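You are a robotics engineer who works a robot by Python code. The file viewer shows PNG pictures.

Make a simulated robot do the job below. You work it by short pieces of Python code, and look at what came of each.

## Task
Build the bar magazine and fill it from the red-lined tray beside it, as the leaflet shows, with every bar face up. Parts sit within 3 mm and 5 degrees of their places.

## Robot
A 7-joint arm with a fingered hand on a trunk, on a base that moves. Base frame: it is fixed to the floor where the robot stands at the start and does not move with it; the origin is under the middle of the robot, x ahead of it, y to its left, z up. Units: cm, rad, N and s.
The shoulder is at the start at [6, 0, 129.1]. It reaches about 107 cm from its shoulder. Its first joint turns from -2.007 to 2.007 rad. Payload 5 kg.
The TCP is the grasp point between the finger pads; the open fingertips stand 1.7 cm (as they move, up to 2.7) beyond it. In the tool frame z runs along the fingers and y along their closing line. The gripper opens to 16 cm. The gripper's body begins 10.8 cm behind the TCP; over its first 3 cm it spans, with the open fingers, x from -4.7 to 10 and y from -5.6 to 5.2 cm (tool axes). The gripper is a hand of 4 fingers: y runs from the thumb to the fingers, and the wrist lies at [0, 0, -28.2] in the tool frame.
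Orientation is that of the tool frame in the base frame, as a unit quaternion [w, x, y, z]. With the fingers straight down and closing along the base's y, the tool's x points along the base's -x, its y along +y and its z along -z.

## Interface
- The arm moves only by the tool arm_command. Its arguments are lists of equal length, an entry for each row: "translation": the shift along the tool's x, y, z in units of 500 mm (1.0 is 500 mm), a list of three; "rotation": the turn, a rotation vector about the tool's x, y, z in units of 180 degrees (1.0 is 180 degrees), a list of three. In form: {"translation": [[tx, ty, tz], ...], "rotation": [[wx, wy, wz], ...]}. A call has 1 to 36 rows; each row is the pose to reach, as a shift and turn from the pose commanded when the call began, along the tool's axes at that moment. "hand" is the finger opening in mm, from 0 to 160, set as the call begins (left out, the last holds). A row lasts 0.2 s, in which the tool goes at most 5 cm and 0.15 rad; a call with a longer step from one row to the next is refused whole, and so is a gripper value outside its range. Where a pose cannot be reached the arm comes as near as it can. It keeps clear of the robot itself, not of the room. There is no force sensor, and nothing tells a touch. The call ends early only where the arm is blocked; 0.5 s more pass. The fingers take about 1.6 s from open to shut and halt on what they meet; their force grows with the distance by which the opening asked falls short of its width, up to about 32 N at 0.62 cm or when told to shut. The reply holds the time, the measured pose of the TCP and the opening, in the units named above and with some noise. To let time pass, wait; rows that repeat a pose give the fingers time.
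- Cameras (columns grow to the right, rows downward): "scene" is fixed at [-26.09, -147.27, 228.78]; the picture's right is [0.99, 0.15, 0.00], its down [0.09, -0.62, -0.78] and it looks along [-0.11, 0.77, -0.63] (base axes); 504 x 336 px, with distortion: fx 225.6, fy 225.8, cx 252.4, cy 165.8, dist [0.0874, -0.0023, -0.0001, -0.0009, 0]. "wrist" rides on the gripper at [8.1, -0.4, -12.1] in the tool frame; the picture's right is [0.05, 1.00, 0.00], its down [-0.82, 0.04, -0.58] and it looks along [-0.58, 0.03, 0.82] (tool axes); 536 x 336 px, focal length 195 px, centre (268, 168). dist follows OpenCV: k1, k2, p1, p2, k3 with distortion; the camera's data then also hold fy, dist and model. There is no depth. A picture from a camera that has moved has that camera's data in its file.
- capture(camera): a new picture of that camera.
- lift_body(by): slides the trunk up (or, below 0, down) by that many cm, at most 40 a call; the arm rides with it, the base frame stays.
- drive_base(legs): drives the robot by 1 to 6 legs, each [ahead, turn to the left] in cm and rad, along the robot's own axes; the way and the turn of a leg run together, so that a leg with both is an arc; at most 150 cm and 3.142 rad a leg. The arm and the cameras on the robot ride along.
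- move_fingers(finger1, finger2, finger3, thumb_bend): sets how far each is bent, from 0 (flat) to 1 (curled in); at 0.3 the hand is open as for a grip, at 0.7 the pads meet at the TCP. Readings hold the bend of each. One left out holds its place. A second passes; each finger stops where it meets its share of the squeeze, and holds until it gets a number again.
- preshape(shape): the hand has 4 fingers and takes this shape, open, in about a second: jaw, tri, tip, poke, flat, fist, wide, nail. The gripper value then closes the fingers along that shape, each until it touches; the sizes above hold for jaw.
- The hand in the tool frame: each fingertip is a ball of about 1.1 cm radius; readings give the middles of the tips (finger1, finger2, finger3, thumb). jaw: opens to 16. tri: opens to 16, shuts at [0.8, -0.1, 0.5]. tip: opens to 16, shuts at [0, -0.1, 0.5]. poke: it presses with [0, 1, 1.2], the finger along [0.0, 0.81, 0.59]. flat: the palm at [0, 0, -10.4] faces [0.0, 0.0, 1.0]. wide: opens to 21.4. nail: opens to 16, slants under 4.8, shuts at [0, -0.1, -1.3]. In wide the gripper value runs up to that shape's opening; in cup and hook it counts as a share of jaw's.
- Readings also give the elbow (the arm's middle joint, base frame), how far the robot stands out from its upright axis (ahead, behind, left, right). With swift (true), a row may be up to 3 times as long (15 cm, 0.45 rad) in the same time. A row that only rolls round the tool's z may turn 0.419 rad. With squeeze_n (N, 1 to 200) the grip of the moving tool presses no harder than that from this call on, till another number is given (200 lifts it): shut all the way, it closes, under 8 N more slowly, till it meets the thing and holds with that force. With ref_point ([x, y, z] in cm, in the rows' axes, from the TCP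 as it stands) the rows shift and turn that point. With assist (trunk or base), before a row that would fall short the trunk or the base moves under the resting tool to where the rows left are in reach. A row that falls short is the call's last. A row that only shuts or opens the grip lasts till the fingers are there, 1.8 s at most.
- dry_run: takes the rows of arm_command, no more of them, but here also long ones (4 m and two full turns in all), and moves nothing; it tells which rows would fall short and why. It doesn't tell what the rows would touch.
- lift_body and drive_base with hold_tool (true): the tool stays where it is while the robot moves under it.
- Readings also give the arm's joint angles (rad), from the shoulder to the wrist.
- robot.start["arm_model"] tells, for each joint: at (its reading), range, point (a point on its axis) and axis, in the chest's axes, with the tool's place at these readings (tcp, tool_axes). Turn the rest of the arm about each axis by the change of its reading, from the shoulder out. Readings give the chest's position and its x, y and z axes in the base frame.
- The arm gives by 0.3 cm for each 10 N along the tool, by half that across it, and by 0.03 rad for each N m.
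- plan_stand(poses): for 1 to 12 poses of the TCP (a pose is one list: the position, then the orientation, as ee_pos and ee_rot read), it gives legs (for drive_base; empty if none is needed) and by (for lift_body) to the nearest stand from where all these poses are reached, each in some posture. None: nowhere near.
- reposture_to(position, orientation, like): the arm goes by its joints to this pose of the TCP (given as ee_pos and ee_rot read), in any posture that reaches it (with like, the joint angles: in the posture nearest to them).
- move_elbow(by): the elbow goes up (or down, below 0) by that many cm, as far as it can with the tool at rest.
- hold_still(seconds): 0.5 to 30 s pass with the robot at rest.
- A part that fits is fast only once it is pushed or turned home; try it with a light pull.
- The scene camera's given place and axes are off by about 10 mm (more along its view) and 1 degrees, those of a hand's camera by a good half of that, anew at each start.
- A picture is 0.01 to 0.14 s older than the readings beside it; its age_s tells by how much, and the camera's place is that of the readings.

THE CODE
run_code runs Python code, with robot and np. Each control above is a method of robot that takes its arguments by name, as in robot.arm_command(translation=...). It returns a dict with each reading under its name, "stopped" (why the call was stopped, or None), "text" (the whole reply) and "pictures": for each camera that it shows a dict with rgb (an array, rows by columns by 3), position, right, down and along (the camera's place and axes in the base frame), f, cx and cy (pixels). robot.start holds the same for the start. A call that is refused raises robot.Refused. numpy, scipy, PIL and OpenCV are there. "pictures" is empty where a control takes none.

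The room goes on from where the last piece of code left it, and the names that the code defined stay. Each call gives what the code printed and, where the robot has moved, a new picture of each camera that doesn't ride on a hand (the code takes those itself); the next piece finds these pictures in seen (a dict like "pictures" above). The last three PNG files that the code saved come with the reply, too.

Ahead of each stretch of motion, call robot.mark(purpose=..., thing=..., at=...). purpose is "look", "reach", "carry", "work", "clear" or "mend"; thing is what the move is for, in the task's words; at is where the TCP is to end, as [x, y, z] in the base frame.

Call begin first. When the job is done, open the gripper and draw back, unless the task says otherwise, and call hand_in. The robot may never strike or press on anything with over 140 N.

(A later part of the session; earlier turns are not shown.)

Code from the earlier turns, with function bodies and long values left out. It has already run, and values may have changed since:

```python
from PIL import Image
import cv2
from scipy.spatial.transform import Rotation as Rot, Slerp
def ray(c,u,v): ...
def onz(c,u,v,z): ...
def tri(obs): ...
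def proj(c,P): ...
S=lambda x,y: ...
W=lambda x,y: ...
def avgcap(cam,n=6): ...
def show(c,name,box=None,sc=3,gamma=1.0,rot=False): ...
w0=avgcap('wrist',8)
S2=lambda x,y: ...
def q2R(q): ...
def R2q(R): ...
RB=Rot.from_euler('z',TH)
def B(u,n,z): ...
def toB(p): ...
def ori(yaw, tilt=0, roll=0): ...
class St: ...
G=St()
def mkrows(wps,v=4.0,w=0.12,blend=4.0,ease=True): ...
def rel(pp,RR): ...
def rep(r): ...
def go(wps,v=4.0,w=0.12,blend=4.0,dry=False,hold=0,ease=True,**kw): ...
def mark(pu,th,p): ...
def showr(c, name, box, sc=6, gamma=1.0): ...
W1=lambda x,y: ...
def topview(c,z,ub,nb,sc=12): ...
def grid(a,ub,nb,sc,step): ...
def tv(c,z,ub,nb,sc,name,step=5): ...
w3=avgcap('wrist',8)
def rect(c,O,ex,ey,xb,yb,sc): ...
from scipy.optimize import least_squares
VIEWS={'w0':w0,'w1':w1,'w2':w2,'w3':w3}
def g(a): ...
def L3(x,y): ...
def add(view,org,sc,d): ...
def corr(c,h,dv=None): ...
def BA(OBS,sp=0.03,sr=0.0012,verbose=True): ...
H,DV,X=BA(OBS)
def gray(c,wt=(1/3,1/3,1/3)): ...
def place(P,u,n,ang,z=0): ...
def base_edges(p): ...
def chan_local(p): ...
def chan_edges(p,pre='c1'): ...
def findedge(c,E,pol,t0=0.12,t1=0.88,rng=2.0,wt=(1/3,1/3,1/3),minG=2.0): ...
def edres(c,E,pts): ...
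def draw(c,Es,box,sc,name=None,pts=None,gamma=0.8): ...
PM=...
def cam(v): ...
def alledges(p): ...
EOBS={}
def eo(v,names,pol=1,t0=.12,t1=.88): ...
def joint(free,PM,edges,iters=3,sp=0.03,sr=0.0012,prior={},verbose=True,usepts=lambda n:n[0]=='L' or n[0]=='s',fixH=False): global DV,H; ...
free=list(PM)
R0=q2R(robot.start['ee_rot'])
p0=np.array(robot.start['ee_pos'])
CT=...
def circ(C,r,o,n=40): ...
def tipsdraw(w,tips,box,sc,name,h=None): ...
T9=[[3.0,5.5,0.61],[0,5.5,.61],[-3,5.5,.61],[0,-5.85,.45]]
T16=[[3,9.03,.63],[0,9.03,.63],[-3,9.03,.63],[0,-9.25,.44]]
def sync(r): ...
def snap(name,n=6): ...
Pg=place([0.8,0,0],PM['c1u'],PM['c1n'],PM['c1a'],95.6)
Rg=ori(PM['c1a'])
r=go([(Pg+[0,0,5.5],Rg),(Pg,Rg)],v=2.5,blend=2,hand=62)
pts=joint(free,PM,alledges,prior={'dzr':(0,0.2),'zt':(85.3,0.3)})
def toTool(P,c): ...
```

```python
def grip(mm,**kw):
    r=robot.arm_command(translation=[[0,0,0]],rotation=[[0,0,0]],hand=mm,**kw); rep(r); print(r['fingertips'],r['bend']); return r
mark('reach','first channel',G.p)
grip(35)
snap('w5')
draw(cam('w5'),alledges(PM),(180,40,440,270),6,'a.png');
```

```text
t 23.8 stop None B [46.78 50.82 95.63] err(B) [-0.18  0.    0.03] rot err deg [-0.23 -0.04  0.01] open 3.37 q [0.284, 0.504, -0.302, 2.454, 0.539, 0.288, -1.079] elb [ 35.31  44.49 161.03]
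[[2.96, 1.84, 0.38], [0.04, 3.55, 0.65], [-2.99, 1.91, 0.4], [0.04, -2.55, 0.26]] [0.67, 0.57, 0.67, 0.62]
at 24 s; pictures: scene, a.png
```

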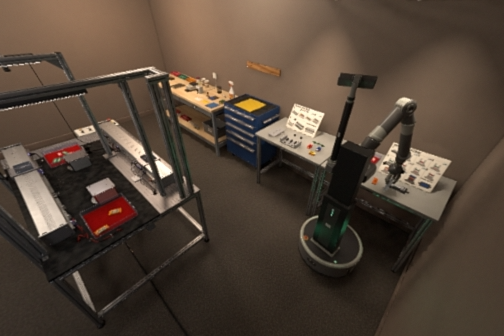

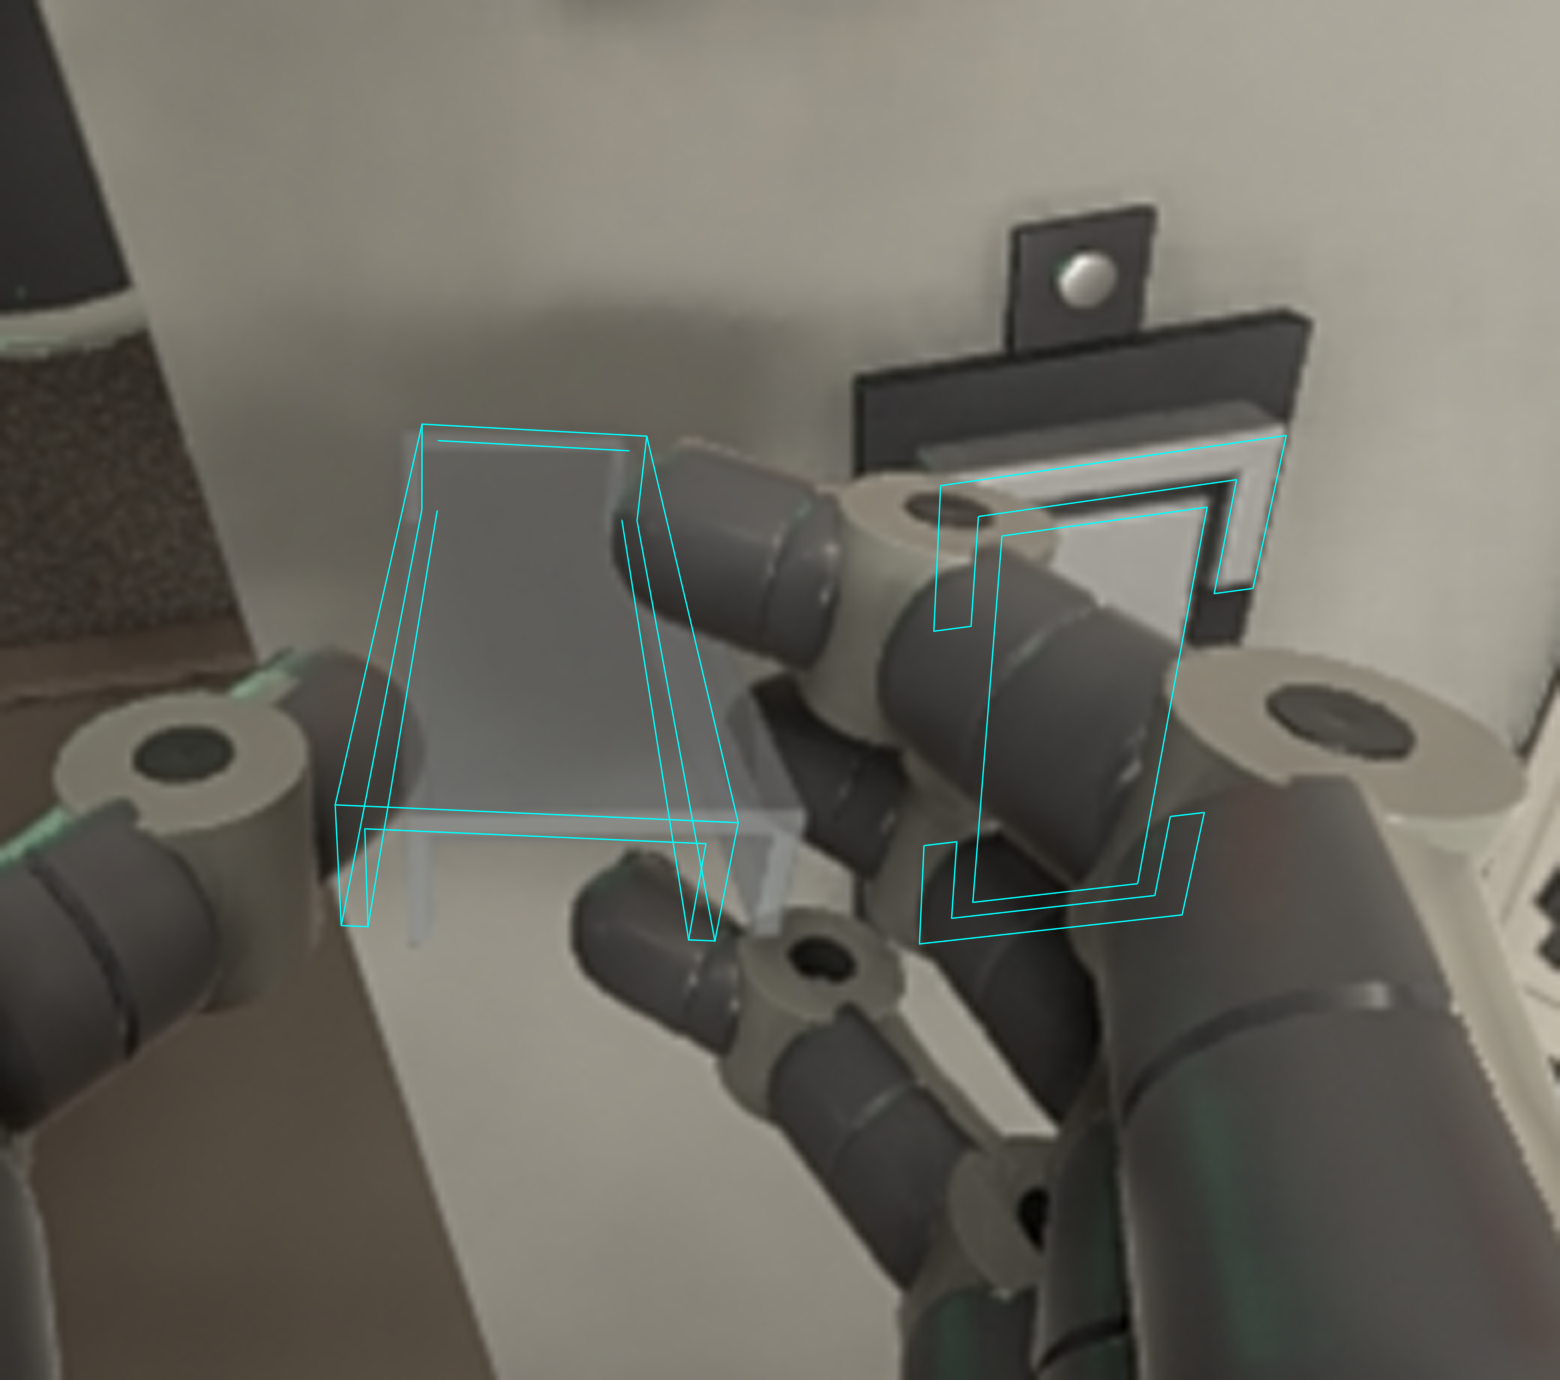

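```python
def enh(c,box,sc,name,lo=None,hi=None,wt=None):
    a=np.asarray(c['rgb'],float)[box[1]:box[3],box[0]:box[2]]
    if wt is not None: a=np.repeat((a@np.array(wt))[...,None],3,2)
    lo=np.percentile(a,2) if lo is None else lo; hi=np.percentile(a,98) if hi is None else hi
    a=cv2.resize(((a-lo)/(hi-lo)*255).astype(np.float32),None,fx=sc,fy=sc,interpolation=cv2.INTER_CUBIC)
    a=np.clip(a,0,255).astype(np.uint8)
    if name: Image.fromarray(a).save(name)
    return a
w5=snap('w5',16)
a=enh(w5,(230,100,330,210),8,None,55,125); b=enh(w5,(230,100,330,210),8,None,wt=(-1,0,1))
Image.fromarray(np.hstack([a,b])).save('a.png')
```

```text
at 24 s; pictures: a.png
```

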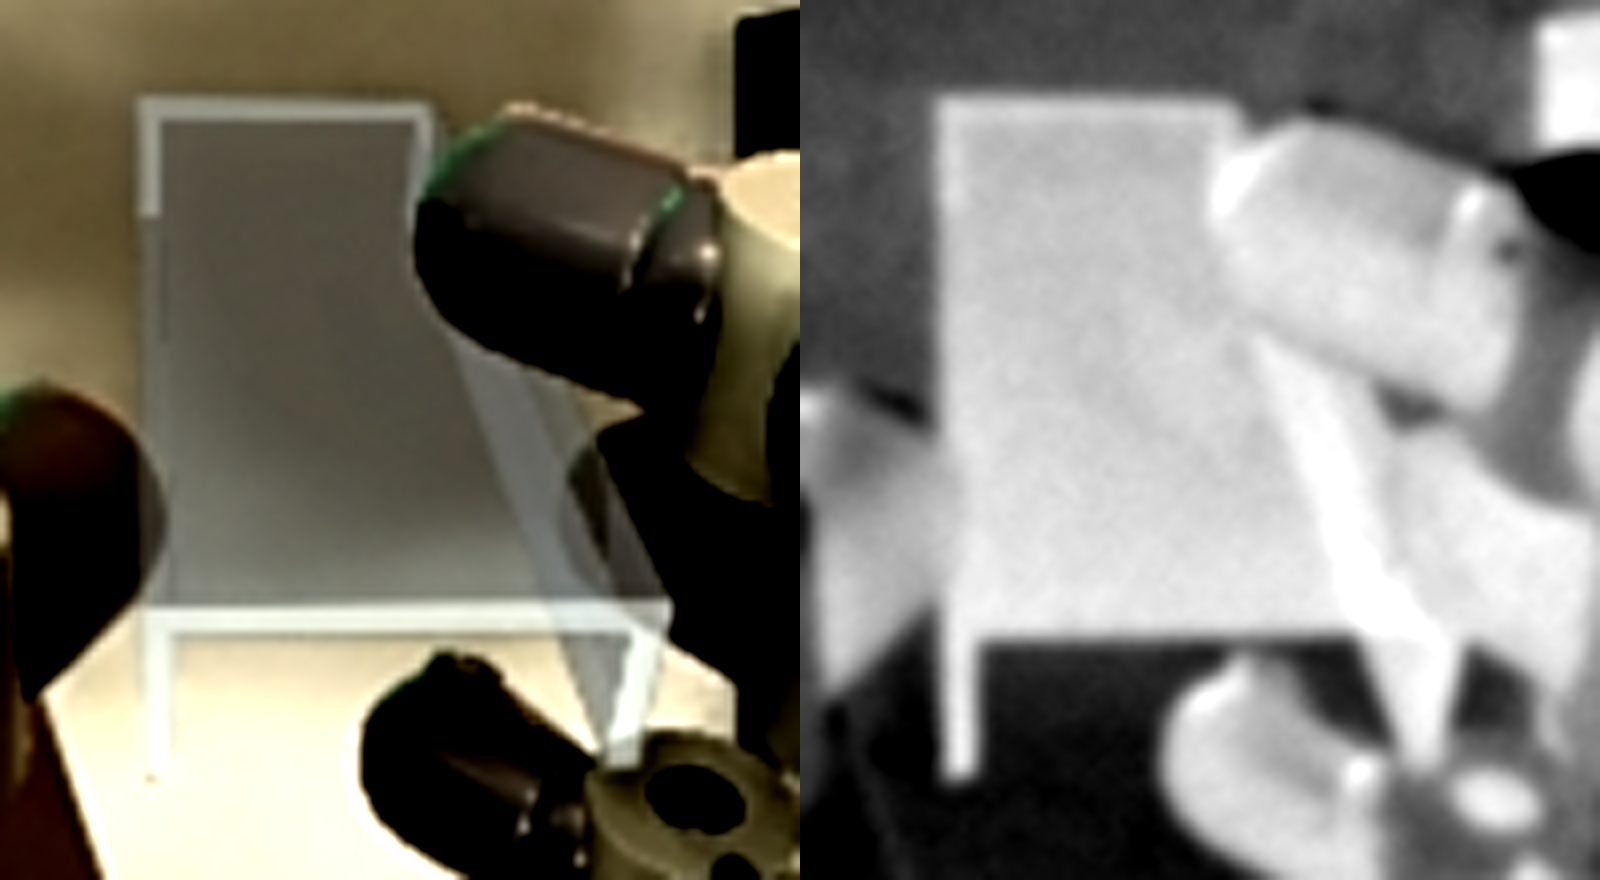

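```python
BR=(-1,0,1); GR=(1/3,1/3,1/3)
def toolcam(v):
    c=corr({**CT,'rgb':VIEWS[v]['rgb'],'cache':VIEWS[v]['cache']},H); return c
def posed(El,x,R0): # x: translation, rotvec (applied on the left)
    R=Rot.from_rotvec(x[3:6])*R0
    return {k:R.apply(np.array(v,float))+x[:3] for k,v in El.items()}
def fitpose(c,Elf,spec,t0,R0,par=None,freep=(),rngs=(2.5,1.5,1.0),prior=None):
    par=dict(par); x=np.concatenate([t0,np.zeros(3),[par[k] for k in freep]]); x0=x.copy()
    for rng in rngs:
        E=posed(Elf(par),x,R0)
        pts=[(s[0],findedge(c,E[s[0]],s[1],s[3] if len(s)>3 else .12,s[4] if len(s)>4 else .88,rng,s[2],1.0)) for s in spec]
        pts=[(k,q) for k,q in pts if len(q)]
        def f(x):
            p=dict(par);p.update(zip(freep,x[6:])); E=posed(Elf(p),x,R0)
            r=[edres(c,E[k],q)/(0.15*np.sqrt(1+len(q)/2)) for k,q in pts]+[(x-x0)[:6]/(np.array([1,1,1,.2,.2,.2]) if prior is None else prior)]
            return np.concatenate(r)
        s=least_squares(f,x,loss='soft_l1'); x=s.x; par.update(zip(freep,x[6:]))
    sd=np.sqrt(np.diag(np.linalg.pinv(s.jac.T@s.jac))); E=posed(Elf(par),x,R0)
    print('t',x[:3],'drot',np.degrees(x[3:6]),'sd',sd[:3],np.degrees(sd[3:6]),{k:round(float(par[k]),3) for k in freep})
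    print({k:(len(q),round(float(edres(c,E[k],q).mean()),2)) for k,q in pts})
    return x[:3],Rot.from_rotvec(x[3:6])*R0,E,np.vstack([q for k,q in pts]),par
def chan_l(p):
    E=chan_local(p); w,f,t,h=p['cw'],p['cf'],p['ct'],p['ch']
    E['bWi']=[(t,-w+t,0),(t,w-t,0),(0,0,0)]
    for s,sn in((-1,'F'),(1,'B')):
        E['bi'+sn]=[(t,s*(w-t),0),(f,s*(w-t),0),(0,s*w,0)]; E['be'+sn]=[(f,s*w,0),(f,s*(w-t),0),(0,s*w,0)]; E['bo'+sn]=[(0,s*w,0),(f,s*w,0),(0,0,0)]
    return E
RC0=Rot.from_matrix(np.diag([-1.,1,-1]))
c=toolcam('w5')
# initial guess from corner picks
P3=np.array([[0,-1,0],[0,1,0],[0,-1,1],[0,1,1],[1,-1,1],[1,-1,0]])*[PM['cf'],PM['cw'],PM['ch']]
uv=np.array([[137,97],[433,103],[137,607],[672,598],[143,780],[138,216]])/8+[230,100]
s=least_squares(lambda x:(proj(c,(Rot.from_rotvec(x[3:])*RC0).apply(P3)+x[:3])-uv).ravel(),[.6,0,9.85,0,0,0]); print(s.x[:3],np.degrees(s.x[3:]),s.fun)
spec=[('bWo',1,GR),('bWi',1,GR),('boF',1,BR),('biF',1,GR),('beF',1,GR),('biB',1,GR,.1,.5),('tWo',1,GR,.1,.7),('tWi',1,BR,.1,.7),('toF',1,BR,.3,.9),('tiF',1,BR),('teF',1,BR),('tiB',1,GR,.1,.7),('toB',1,BR,.4,.8),('voF',1,BR,.05,.55),('voB',1,BR,.65,.72)]
th,Rh,E,pp,par=fitpose(c,chan_l,spec,s.x[:3],Rot.from_rotvec(s.x[3:])*RC0,PM,('cw','cf','ct'))
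print(np.degrees((Rh*RC0.inv()).as_rotvec()))
draw(c,E,(230,100,330,210),12,'a.png',pp);
```

```text
[ 0.38 -0.28  9.86] [ 5.1  -0.93 -0.72] [-0.24  0.35  0.23 -0.1   0.01  0.45  0.19  0.03 -0.18 -0.6  -0.04 -0.13]
t [ 0.4  -0.25  9.87] drot [-0.05  0.12  0.49] sd [0.04 0.01 0.11] [0.06 0.23 0.4 ] {'cw': 2.176, 'cf': 1.8, 'ct': 0.309}
{'bWo': (11, 0.04), 'bWi': (9, 0.06), 'boF': (4, -0.13), 'biF': (3, -0.12), 'beF': (1, -0.06), 'biB': (1, -0.02), 'tWo': (16, -0.14), 'tWi': (13, -0.16), 'toF': (5, 0.18), 'tiF': (5, 0.19), 'teF': (1, 0.04), 'tiB': (4, 0.0), 'toB': (3, 0.01), 'voF': (12, 0.03)}
[ 5.06 -0.78 -0.24]
at 24 s; pictures: a.png
```

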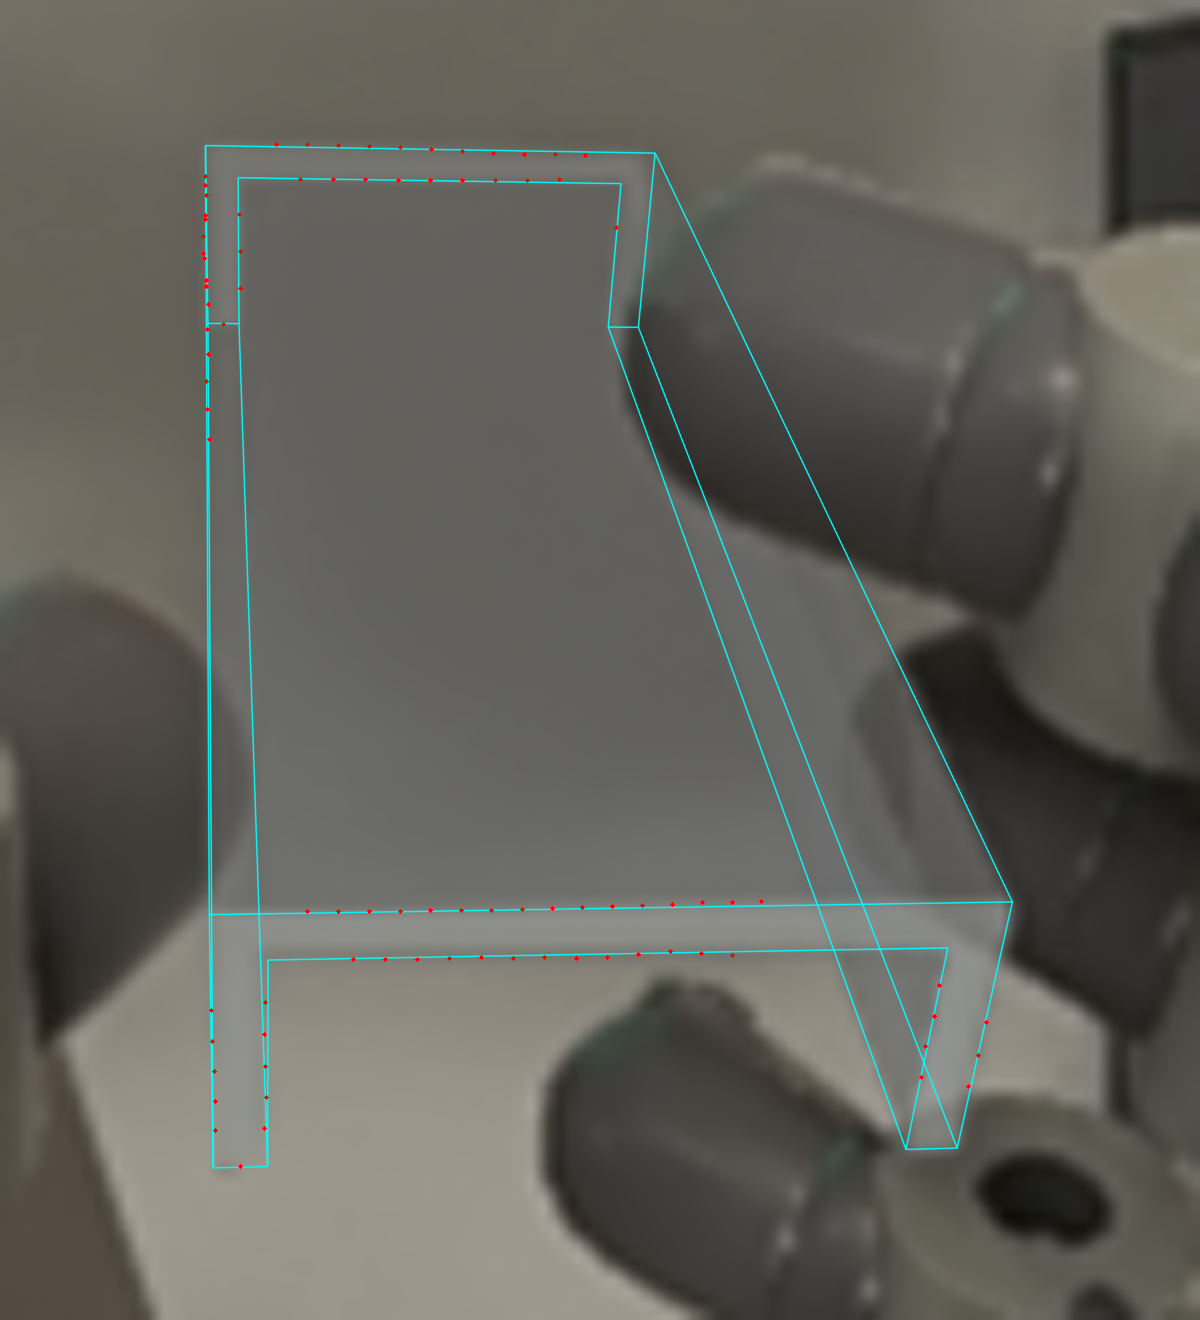

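```python
PM['cf']=1.8
def toolfor(Pobj,Robj,th,Rh):
    R=Robj*Rh.inv(); return Pobj-R.apply(th),R
def Rz(a): return RB*Rot.from_euler('z',a,degrees=True)
def slot(side,z):
    xo=PM['a']+PM['g']/2+PM['ct']/2
    return place([side*xo,0,0],PM['bu'],PM['bn'],PM['ba'],z), Rz(PM['ba']+(0 if side<0 else 180))
Pt,Rt=toolfor(*slot(-1,PM['zp']+0.7),th,Rh); print(toB(Pt))
mark('carry','first channel',Pt)
p0=G.p.copy()
r=go([(np.array([p0[0],p0[1],Pt[2]+1.3]),G.R),(Pt+[0,0,1.3],Rt),(Pt,Rt)],v=2.5,blend=2.0)
print(r['fingertips'])
w6=snap('w6',16)
c=toolcam('w6'); E=posed(chan_l(PM),np.concatenate([th,[0,0,0]]),Rh)
a=draw(c,E,(220,90,340,210),7); b=draw(cam('w6'),base_edges(PM),(220,90,340,210),7)
Image.fromarray(np.hstack([a,b])).save('a.png'); enh(w6,(220,90,340,210),10,'b.png')
```

```text
[49.01 60.36 98.66]
t 25.7 stop None B [49.19 60.46 98.5 ] err(B) [ 0.18  0.1  -0.16] rot err deg [-0.38  0.03 -0.25] open 3.58 q [0.244, 0.513, -0.302, 2.246, 0.435, 0.454, -1.187] elb [ 34.81  45.18 160.9 ]
[[2.94, 2.6, 0.7], [0.01, 3.16, 0.77], [-2.98, 2.59, 0.64], [-0.04, -3.24, 0.42]]
at 26 s; pictures: scene, a.png, b.png
```

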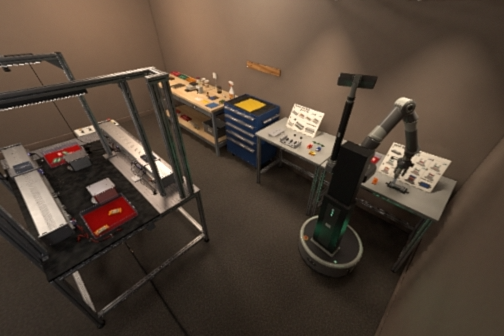

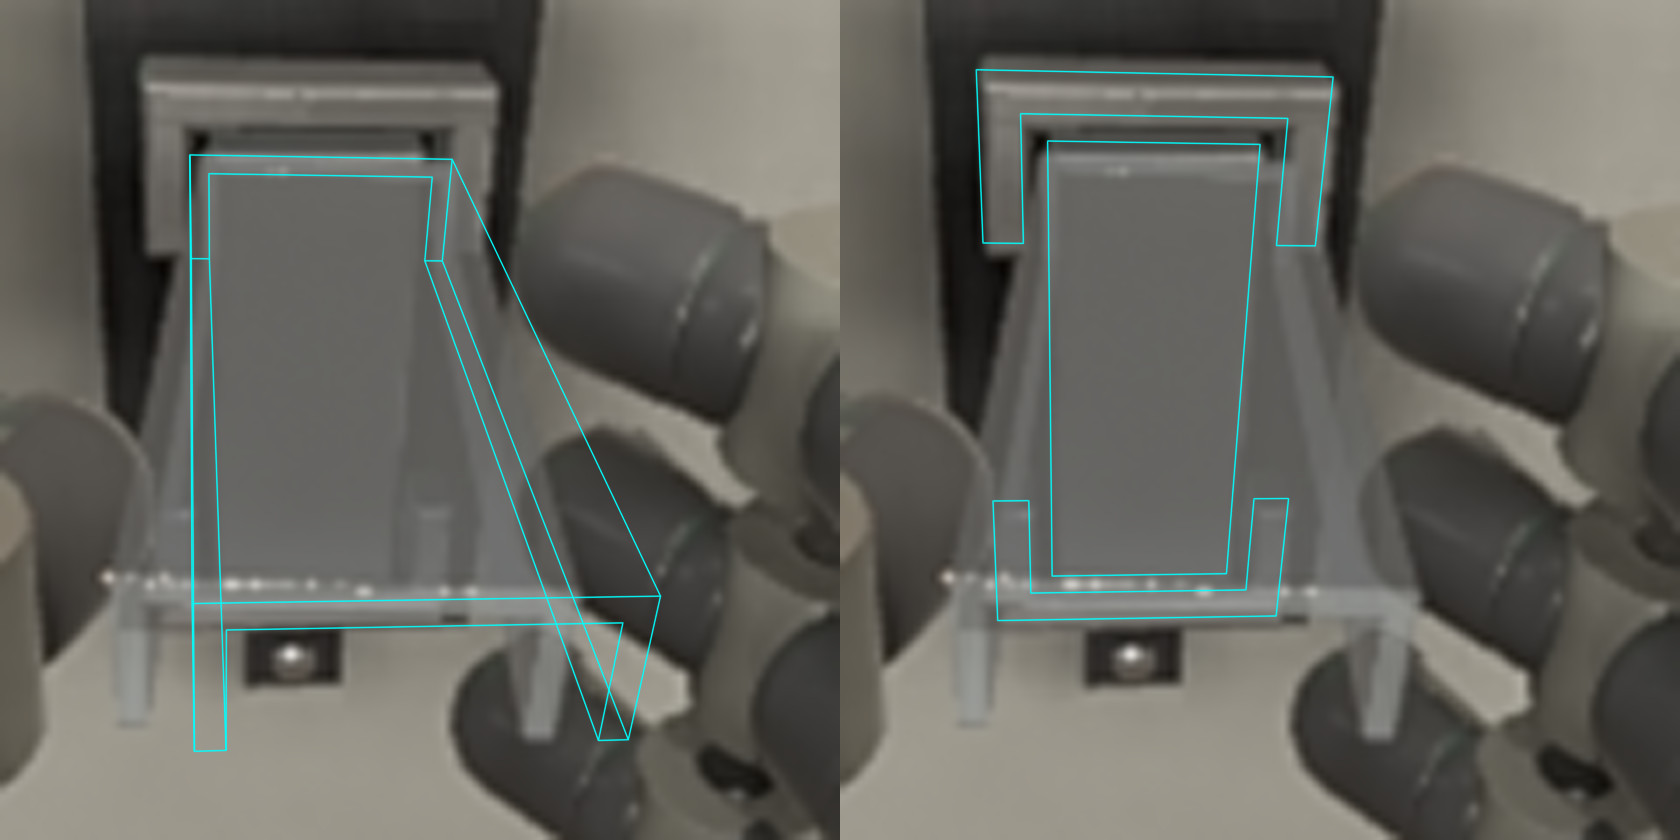

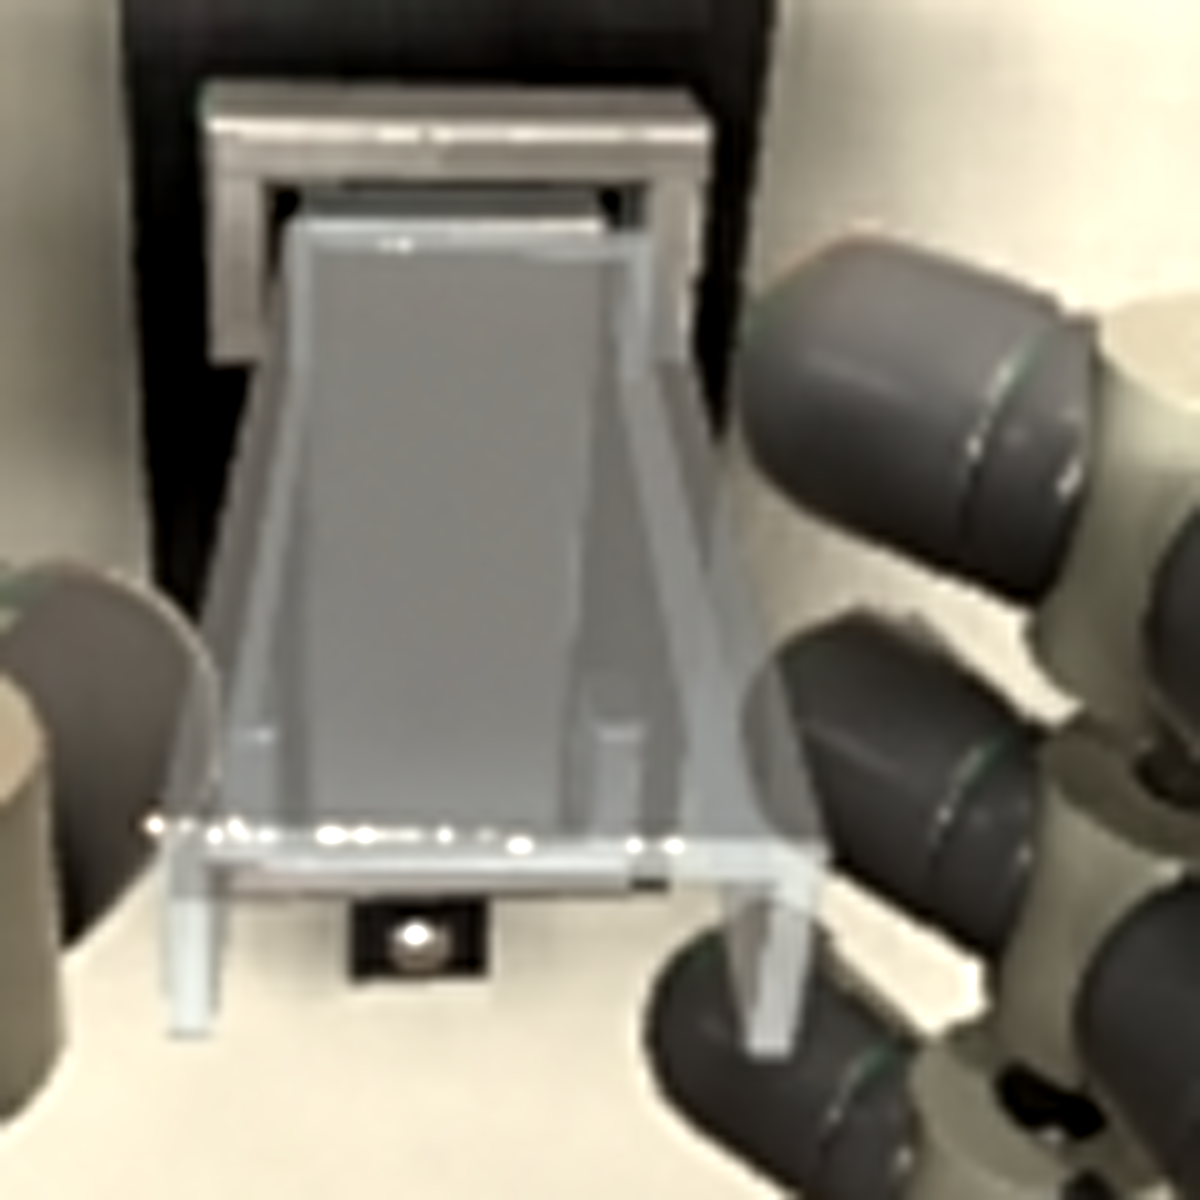

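```python
for v in ('w4','w5','w6'):
    c=VIEWS[v]; M=np.stack([c['right'],c['down'],c['along']],1); M0=np.stack([CT['right'],CT['down'],CT['along']],1)
    Rt_=Rot.from_matrix(M@np.linalg.inv(M0)); pt=c['position']-Rt_.apply(CT['position'])
    print(v,toB(pt),toB(c['tp']),np.degrees(toB((Rt_*c['tR'].inv()).as_rotvec())))
r=robot.capture(camera='wrist'); print(r['text'],r['taken'])
c=toolcam('w6')
P3=np.array([[0,-1,0],[0,1,0],[0,-1,1],[0,1,1],[1,-1,1],[1,1,1]])*[PM['cf'],PM['cw'],PM['ch']]
uv=np.array([[287,220],[655,232],[150,820],[830,850],[168,1036],[792,1056]])/10+[220,90]
s=least_squares(lambda x:(proj(c,(Rot.from_rotvec(x[3:])*RC0).apply(P3)+x[:3])-uv).ravel(),[.6,0,9.85,0,0,0]); print(s.x[:3],np.degrees(s.x[3:]),s.fun)
spec=[('bWi',1,GR),('boF',1,BR),('biF',1,GR),('boB',1,BR),('biB',1,GR),('tWo',1,GR,.82,.92),('toF',1,BR,.3,.9),('tiF',1,BR,.3,.9),('teF',1,BR),('teB',1,GR),('tiB',1,GR,.4,.9),('toB',1,GR,.5,.9),('voF',1,GR,.25,.6),('voB',1,BR,.3,.7),('voB',1,GR,.8,.96),('vtiF',1,GR,.2,.7),('vtiB',1,GR,.2,.7)]
def chan_l2(p):
    E=chan_l(p); w,f,t,h=p['cw'],p['cf'],p['ct'],p['ch']
    for s,sn in((-1,'F'),(1,'B')): E['vti'+sn]=[(f,s*(w-t),0),(f,s*(w-t),h),(f,s*w,h/2)]
    return E
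th,Rh,E,pp,par=fitpose(c,chan_l2,spec,s.x[:3],Rot.from_rotvec(s.x[3:])*RC0,PM,())
print(np.degrees((Rh*RC0.inv()).as_rotvec()))
draw(c,E,(220,90,340,210),12,'a.png',pp);
```

```text
w4 [46.67 50.78 95.78] [46.78 50.81 95.63] [0.13 0.18 0.14]
w5 [46.67 50.79 95.78] [46.78 50.82 95.63] [0.1  0.16 0.13]
w6 [49.39 60.5  98.62] [49.19 60.46 98.5 ] [ 0.01 -0.1   0.01]
taken 
[ 0.34 -0.11 10.  ] [ 0.74 -1.42  0.04] [-0.2  -0.27  0.33  0.29  0.38  0.31 -0.01 -0.38 -0.37  0.1  -0.11 -0.04]
t [ 0.31 -0.14 10.07] drot [ 0.16  0.13 -0.59] sd [0.02 0.01 0.02] [0.06 0.12 0.26] {}
{'bWi': (9, 0.03), 'boF': (4, -0.25), 'biF': (3, 0.03), 'boB': (2, -0.51), 'biB': (3, 0.08), 'tWo': (2, -0.11), 'toF': (5, -0.08), 'tiF': (3, -0.43), 'teF': (1, 0.05), 'teB': (1, -0.41), 'tiB': (3, -0.19), 'toB': (3, -0.02), 'voF': (6, 0.05), 'voB': (4, 0.04), 'vtiF': (12, 0.06), 'vtiB': (13, 0.08)}
[ 0.9  -1.29 -0.55]
at 26 s; pictures: a.png
```

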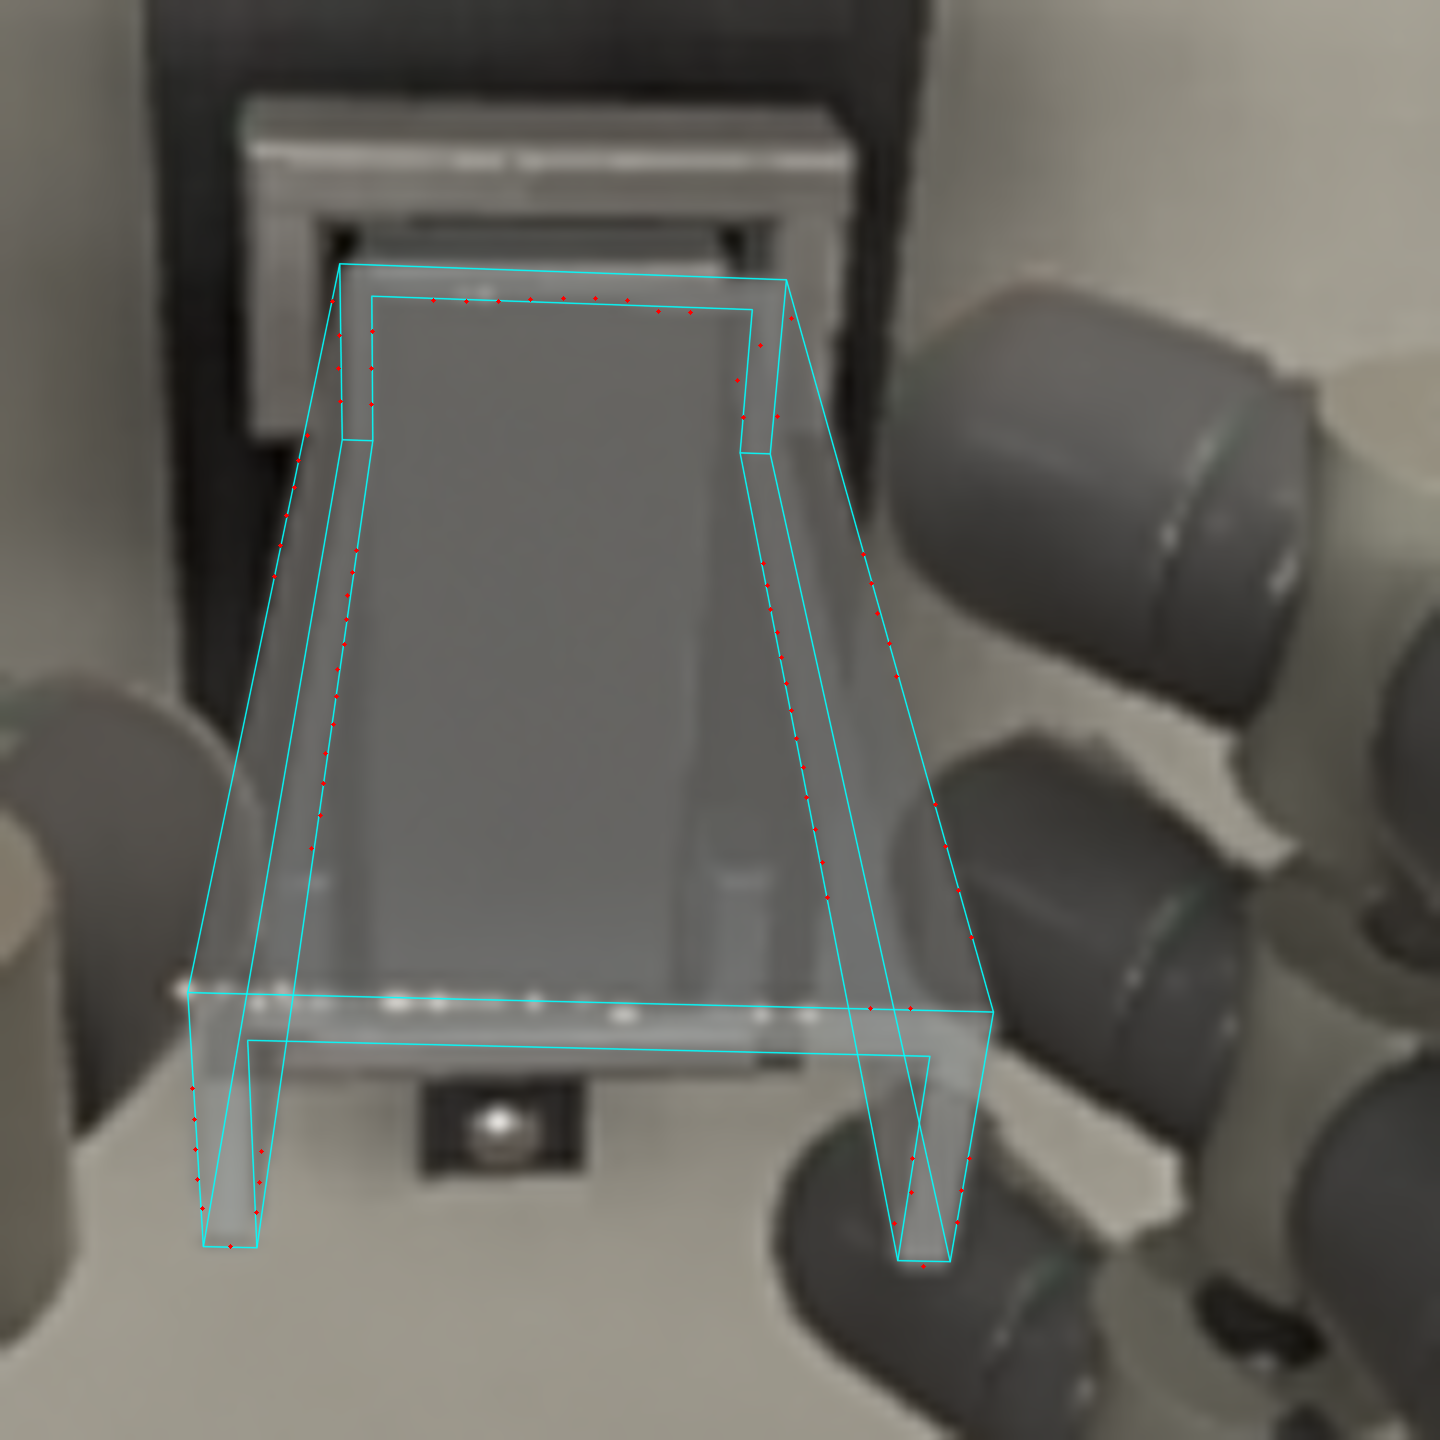

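```python
def camtool(c):
    M=np.stack([c['right'],c['down'],c['along']],1); M0=np.stack([CT['right'],CT['down'],CT['along']],1)
    Rt_=Rot.from_matrix(M@np.linalg.inv(M0)); return c['position']-Rt_.apply(CT['position']),Rt_
for v in('w1','w2','w3'): print(v,toB(camtool(VIEWS[v])[0]))
print('w3 ee',toB([67.43,16.58,105.95]))
def base_l(p):
    q=dict(p,bu=0,bn=0,ba=0,zp=0); E={k:toB(v) for k,v in base_edges(q).items()}
    if 'pa' in p:
        for s,sn in((-1,'L'),(1,'R')): E['d'+sn]=[(s*p['pa'],-p['pb'],-p['pd']),(s*p['pa'],p['pb'],-p['pd']),(s*20,0,-p['pd'])]
        for s,sn in((-1,'F'),(1,'B')): E['d'+sn]=[(-p['pa'],s*p['pb'],-p['pd']),(p['pa'],s*p['pb'],-p['pd']),(0,s*20,-p['pd'])]
    return E
def basepose(): return place([0,0,0],PM['bu'],PM['bn'],PM['ba'],PM['zp']),Rz(PM['ba'])
def intool(P,R,v): c=VIEWS[v]; return c['tR'].inv().apply(P-c['tp']),c['tR'].inv()*R
tb0,Rb0=intool(*basepose(),'w6'); print(tb0)
spec=[('riL',1,GR),('pL',1,GR,.3,.85),('roLF',1,GR,.1,.7),('roLB',1,GR,.35,.7),('riLF',1,GR,.6,.9),('reLF',1,GR,.4,.8),('pB',1,GR,.6,.95),('pF',1,GR,.7,.95),('reRB',1,GR),('riRB',1,GR,.1,.7),('roRB',1,GR,.1,.7)]
tb,Rb,E,pp,_=fitpose(toolcam('w6'),base_l,spec,tb0,Rb0,PM,(),prior=np.array([.3,.3,.15,.004,.004,.004]))
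draw(toolcam('w6'),E,(220,60,340,210),9,'a.png',pp);
def relpose(t,R,tb,Rb): return Rb.inv().apply(t-tb),np.degrees((Rb.inv()*R).as_rotvec())
print('channel in base frame',relpose(th,Rh,tb,Rb))
```

```text
w1 [ 53.92  64.97 104.03]
w2 [ 46.    52.12 106.03]
w3 [ 45.55  52.41 105.91]
w3 ee [ 45.63  52.34 105.95]
[-4.3  -0.29 10.34]
t [-4.19 -0.25 10.29] drot [0.02 0.03 0.01] sd [0.03 0.01 0.06] [0.23 0.21 0.12] {}
{'riL': (11, 0.11), 'pL': (6, 0.08), 'roLF': (5, 0.09), 'roLB': (3, -0.12), 'riLF': (2, 0.13), 'reLF': (1, -0.13), 'pB': (8, 0.39), 'pF': (6, 0.04), 'reRB': (1, -0.01), 'riRB': (3, 0.28), 'roRB': (4, 0.02)}
channel in base frame (array([-4.49,  0.13,  0.29]), array([ 3.81, -0.53,  0.02]))
at 26 s; pictures: a.png
```

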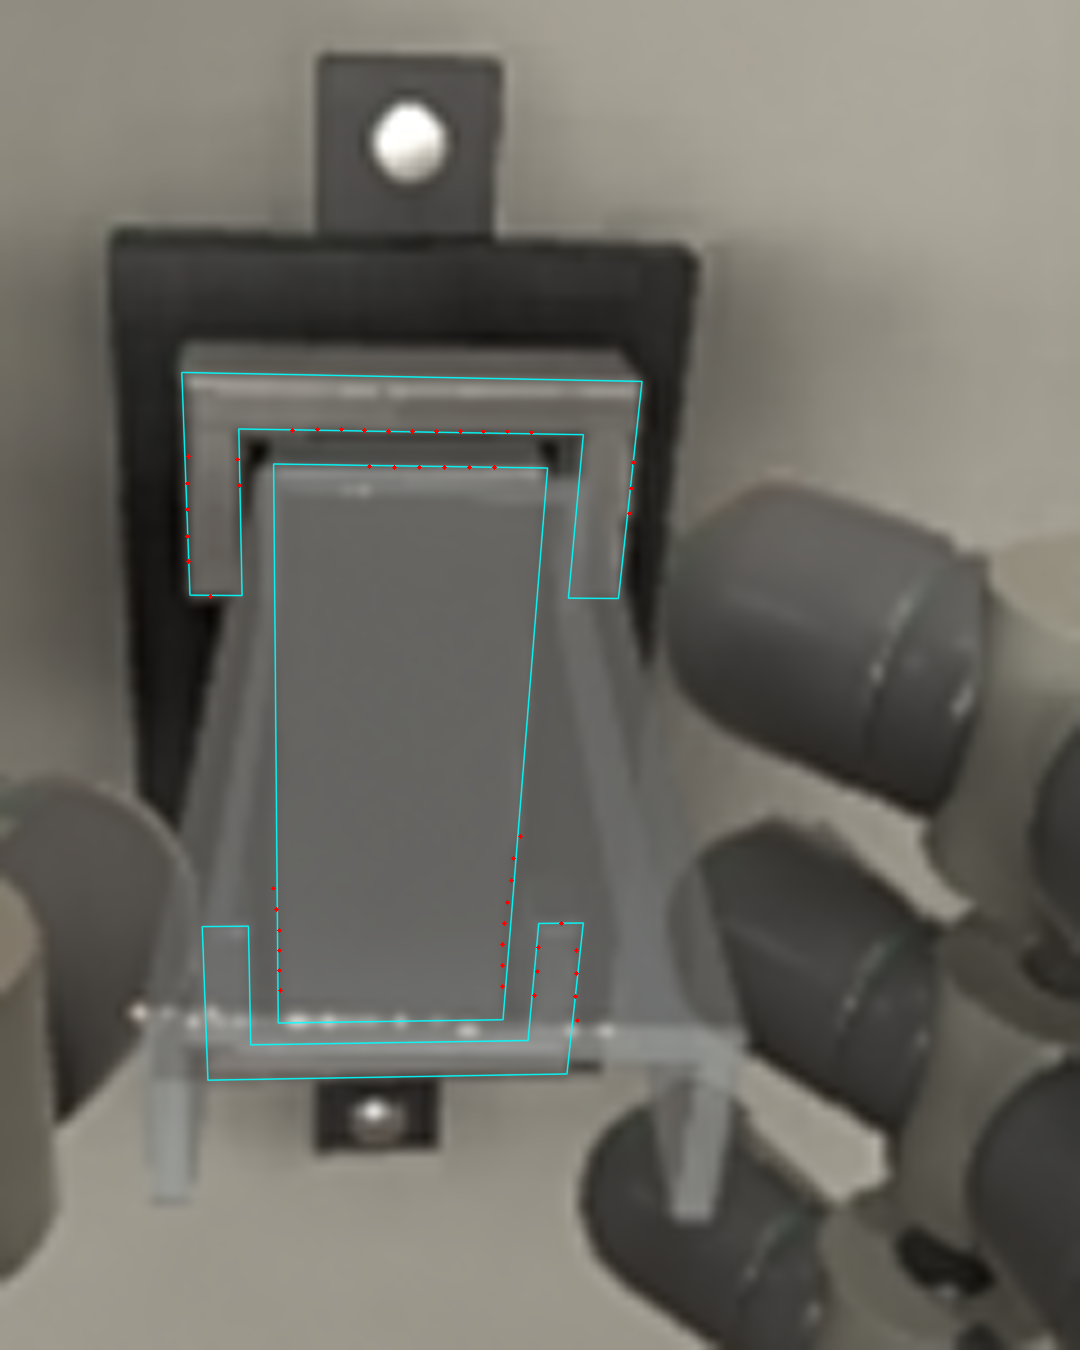

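```python
def cmd_for(tb,Rb,th,Rh,pos,ang=0,R=None):
    # object (th,Rh in tool) is to go to pos/ang in the frame (tb,Rb in tool): new commanded tool pose
    Ro=Rb*(Rot.from_euler('z',ang,degrees=True) if R is None else R); Po=tb+Rb.apply(pos)
    dR=Ro*Rh.inv(); dp=Po-dR.apply(th)
    return G.p+G.R.apply(dp),G.R*dR
XO=PM['a']+PM['g']/2+PM['ct']/2; print(XO)
Pt,Rt=cmd_for(tb,Rb,th,Rh,[-XO,0,0.25]); print(toB(Pt),toB(Pt-G.p))
mark('carry','first channel',Pt)
r=go([(Pt,Rt)],v=0.5,w=0.04); print(r['fingertips'])
w7=snap('w7',16)
tb0,Rb0=intool(*basepose(),'w7')
c=toolcam('w7'); E=posed(chan_l(PM),np.concatenate([th,[0,0,0]]),Rh)
a=draw(c,E,(220,90,340,210),7); b=draw(c,posed(base_l(PM),np.concatenate([tb0,[0,0,0]]),Rb0),(220,90,340,210),7)
Image.fromarray(np.hstack([a,b])).save('a.png'); enh(w7,(220,90,340,210),10,'b.png')
print(toB(camtool(w7)[0]))
```

```text
4.8731838256677
[48.73 60.9  98.64] [-0.28  0.55 -0.02]
t 26.6 stop None B [48.83 60.77 98.52] err(B) [ 0.1  -0.14 -0.12] rot err deg [-0.05 -0.17 -0.31] open 3.55 q [0.159, 0.545, -0.365, 2.197, 0.349, 0.543, -1.108] elb [ 33.32  46.58 160.18]
[[2.99, 2.49, 0.49], [0.04, 3.17, 0.7], [-2.94, 2.52, 0.49], [0.01, -3.06, 0.41]]
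[48.69 60.92 98.64]
at 27 s; pictures: scene, a.png, b.png
```

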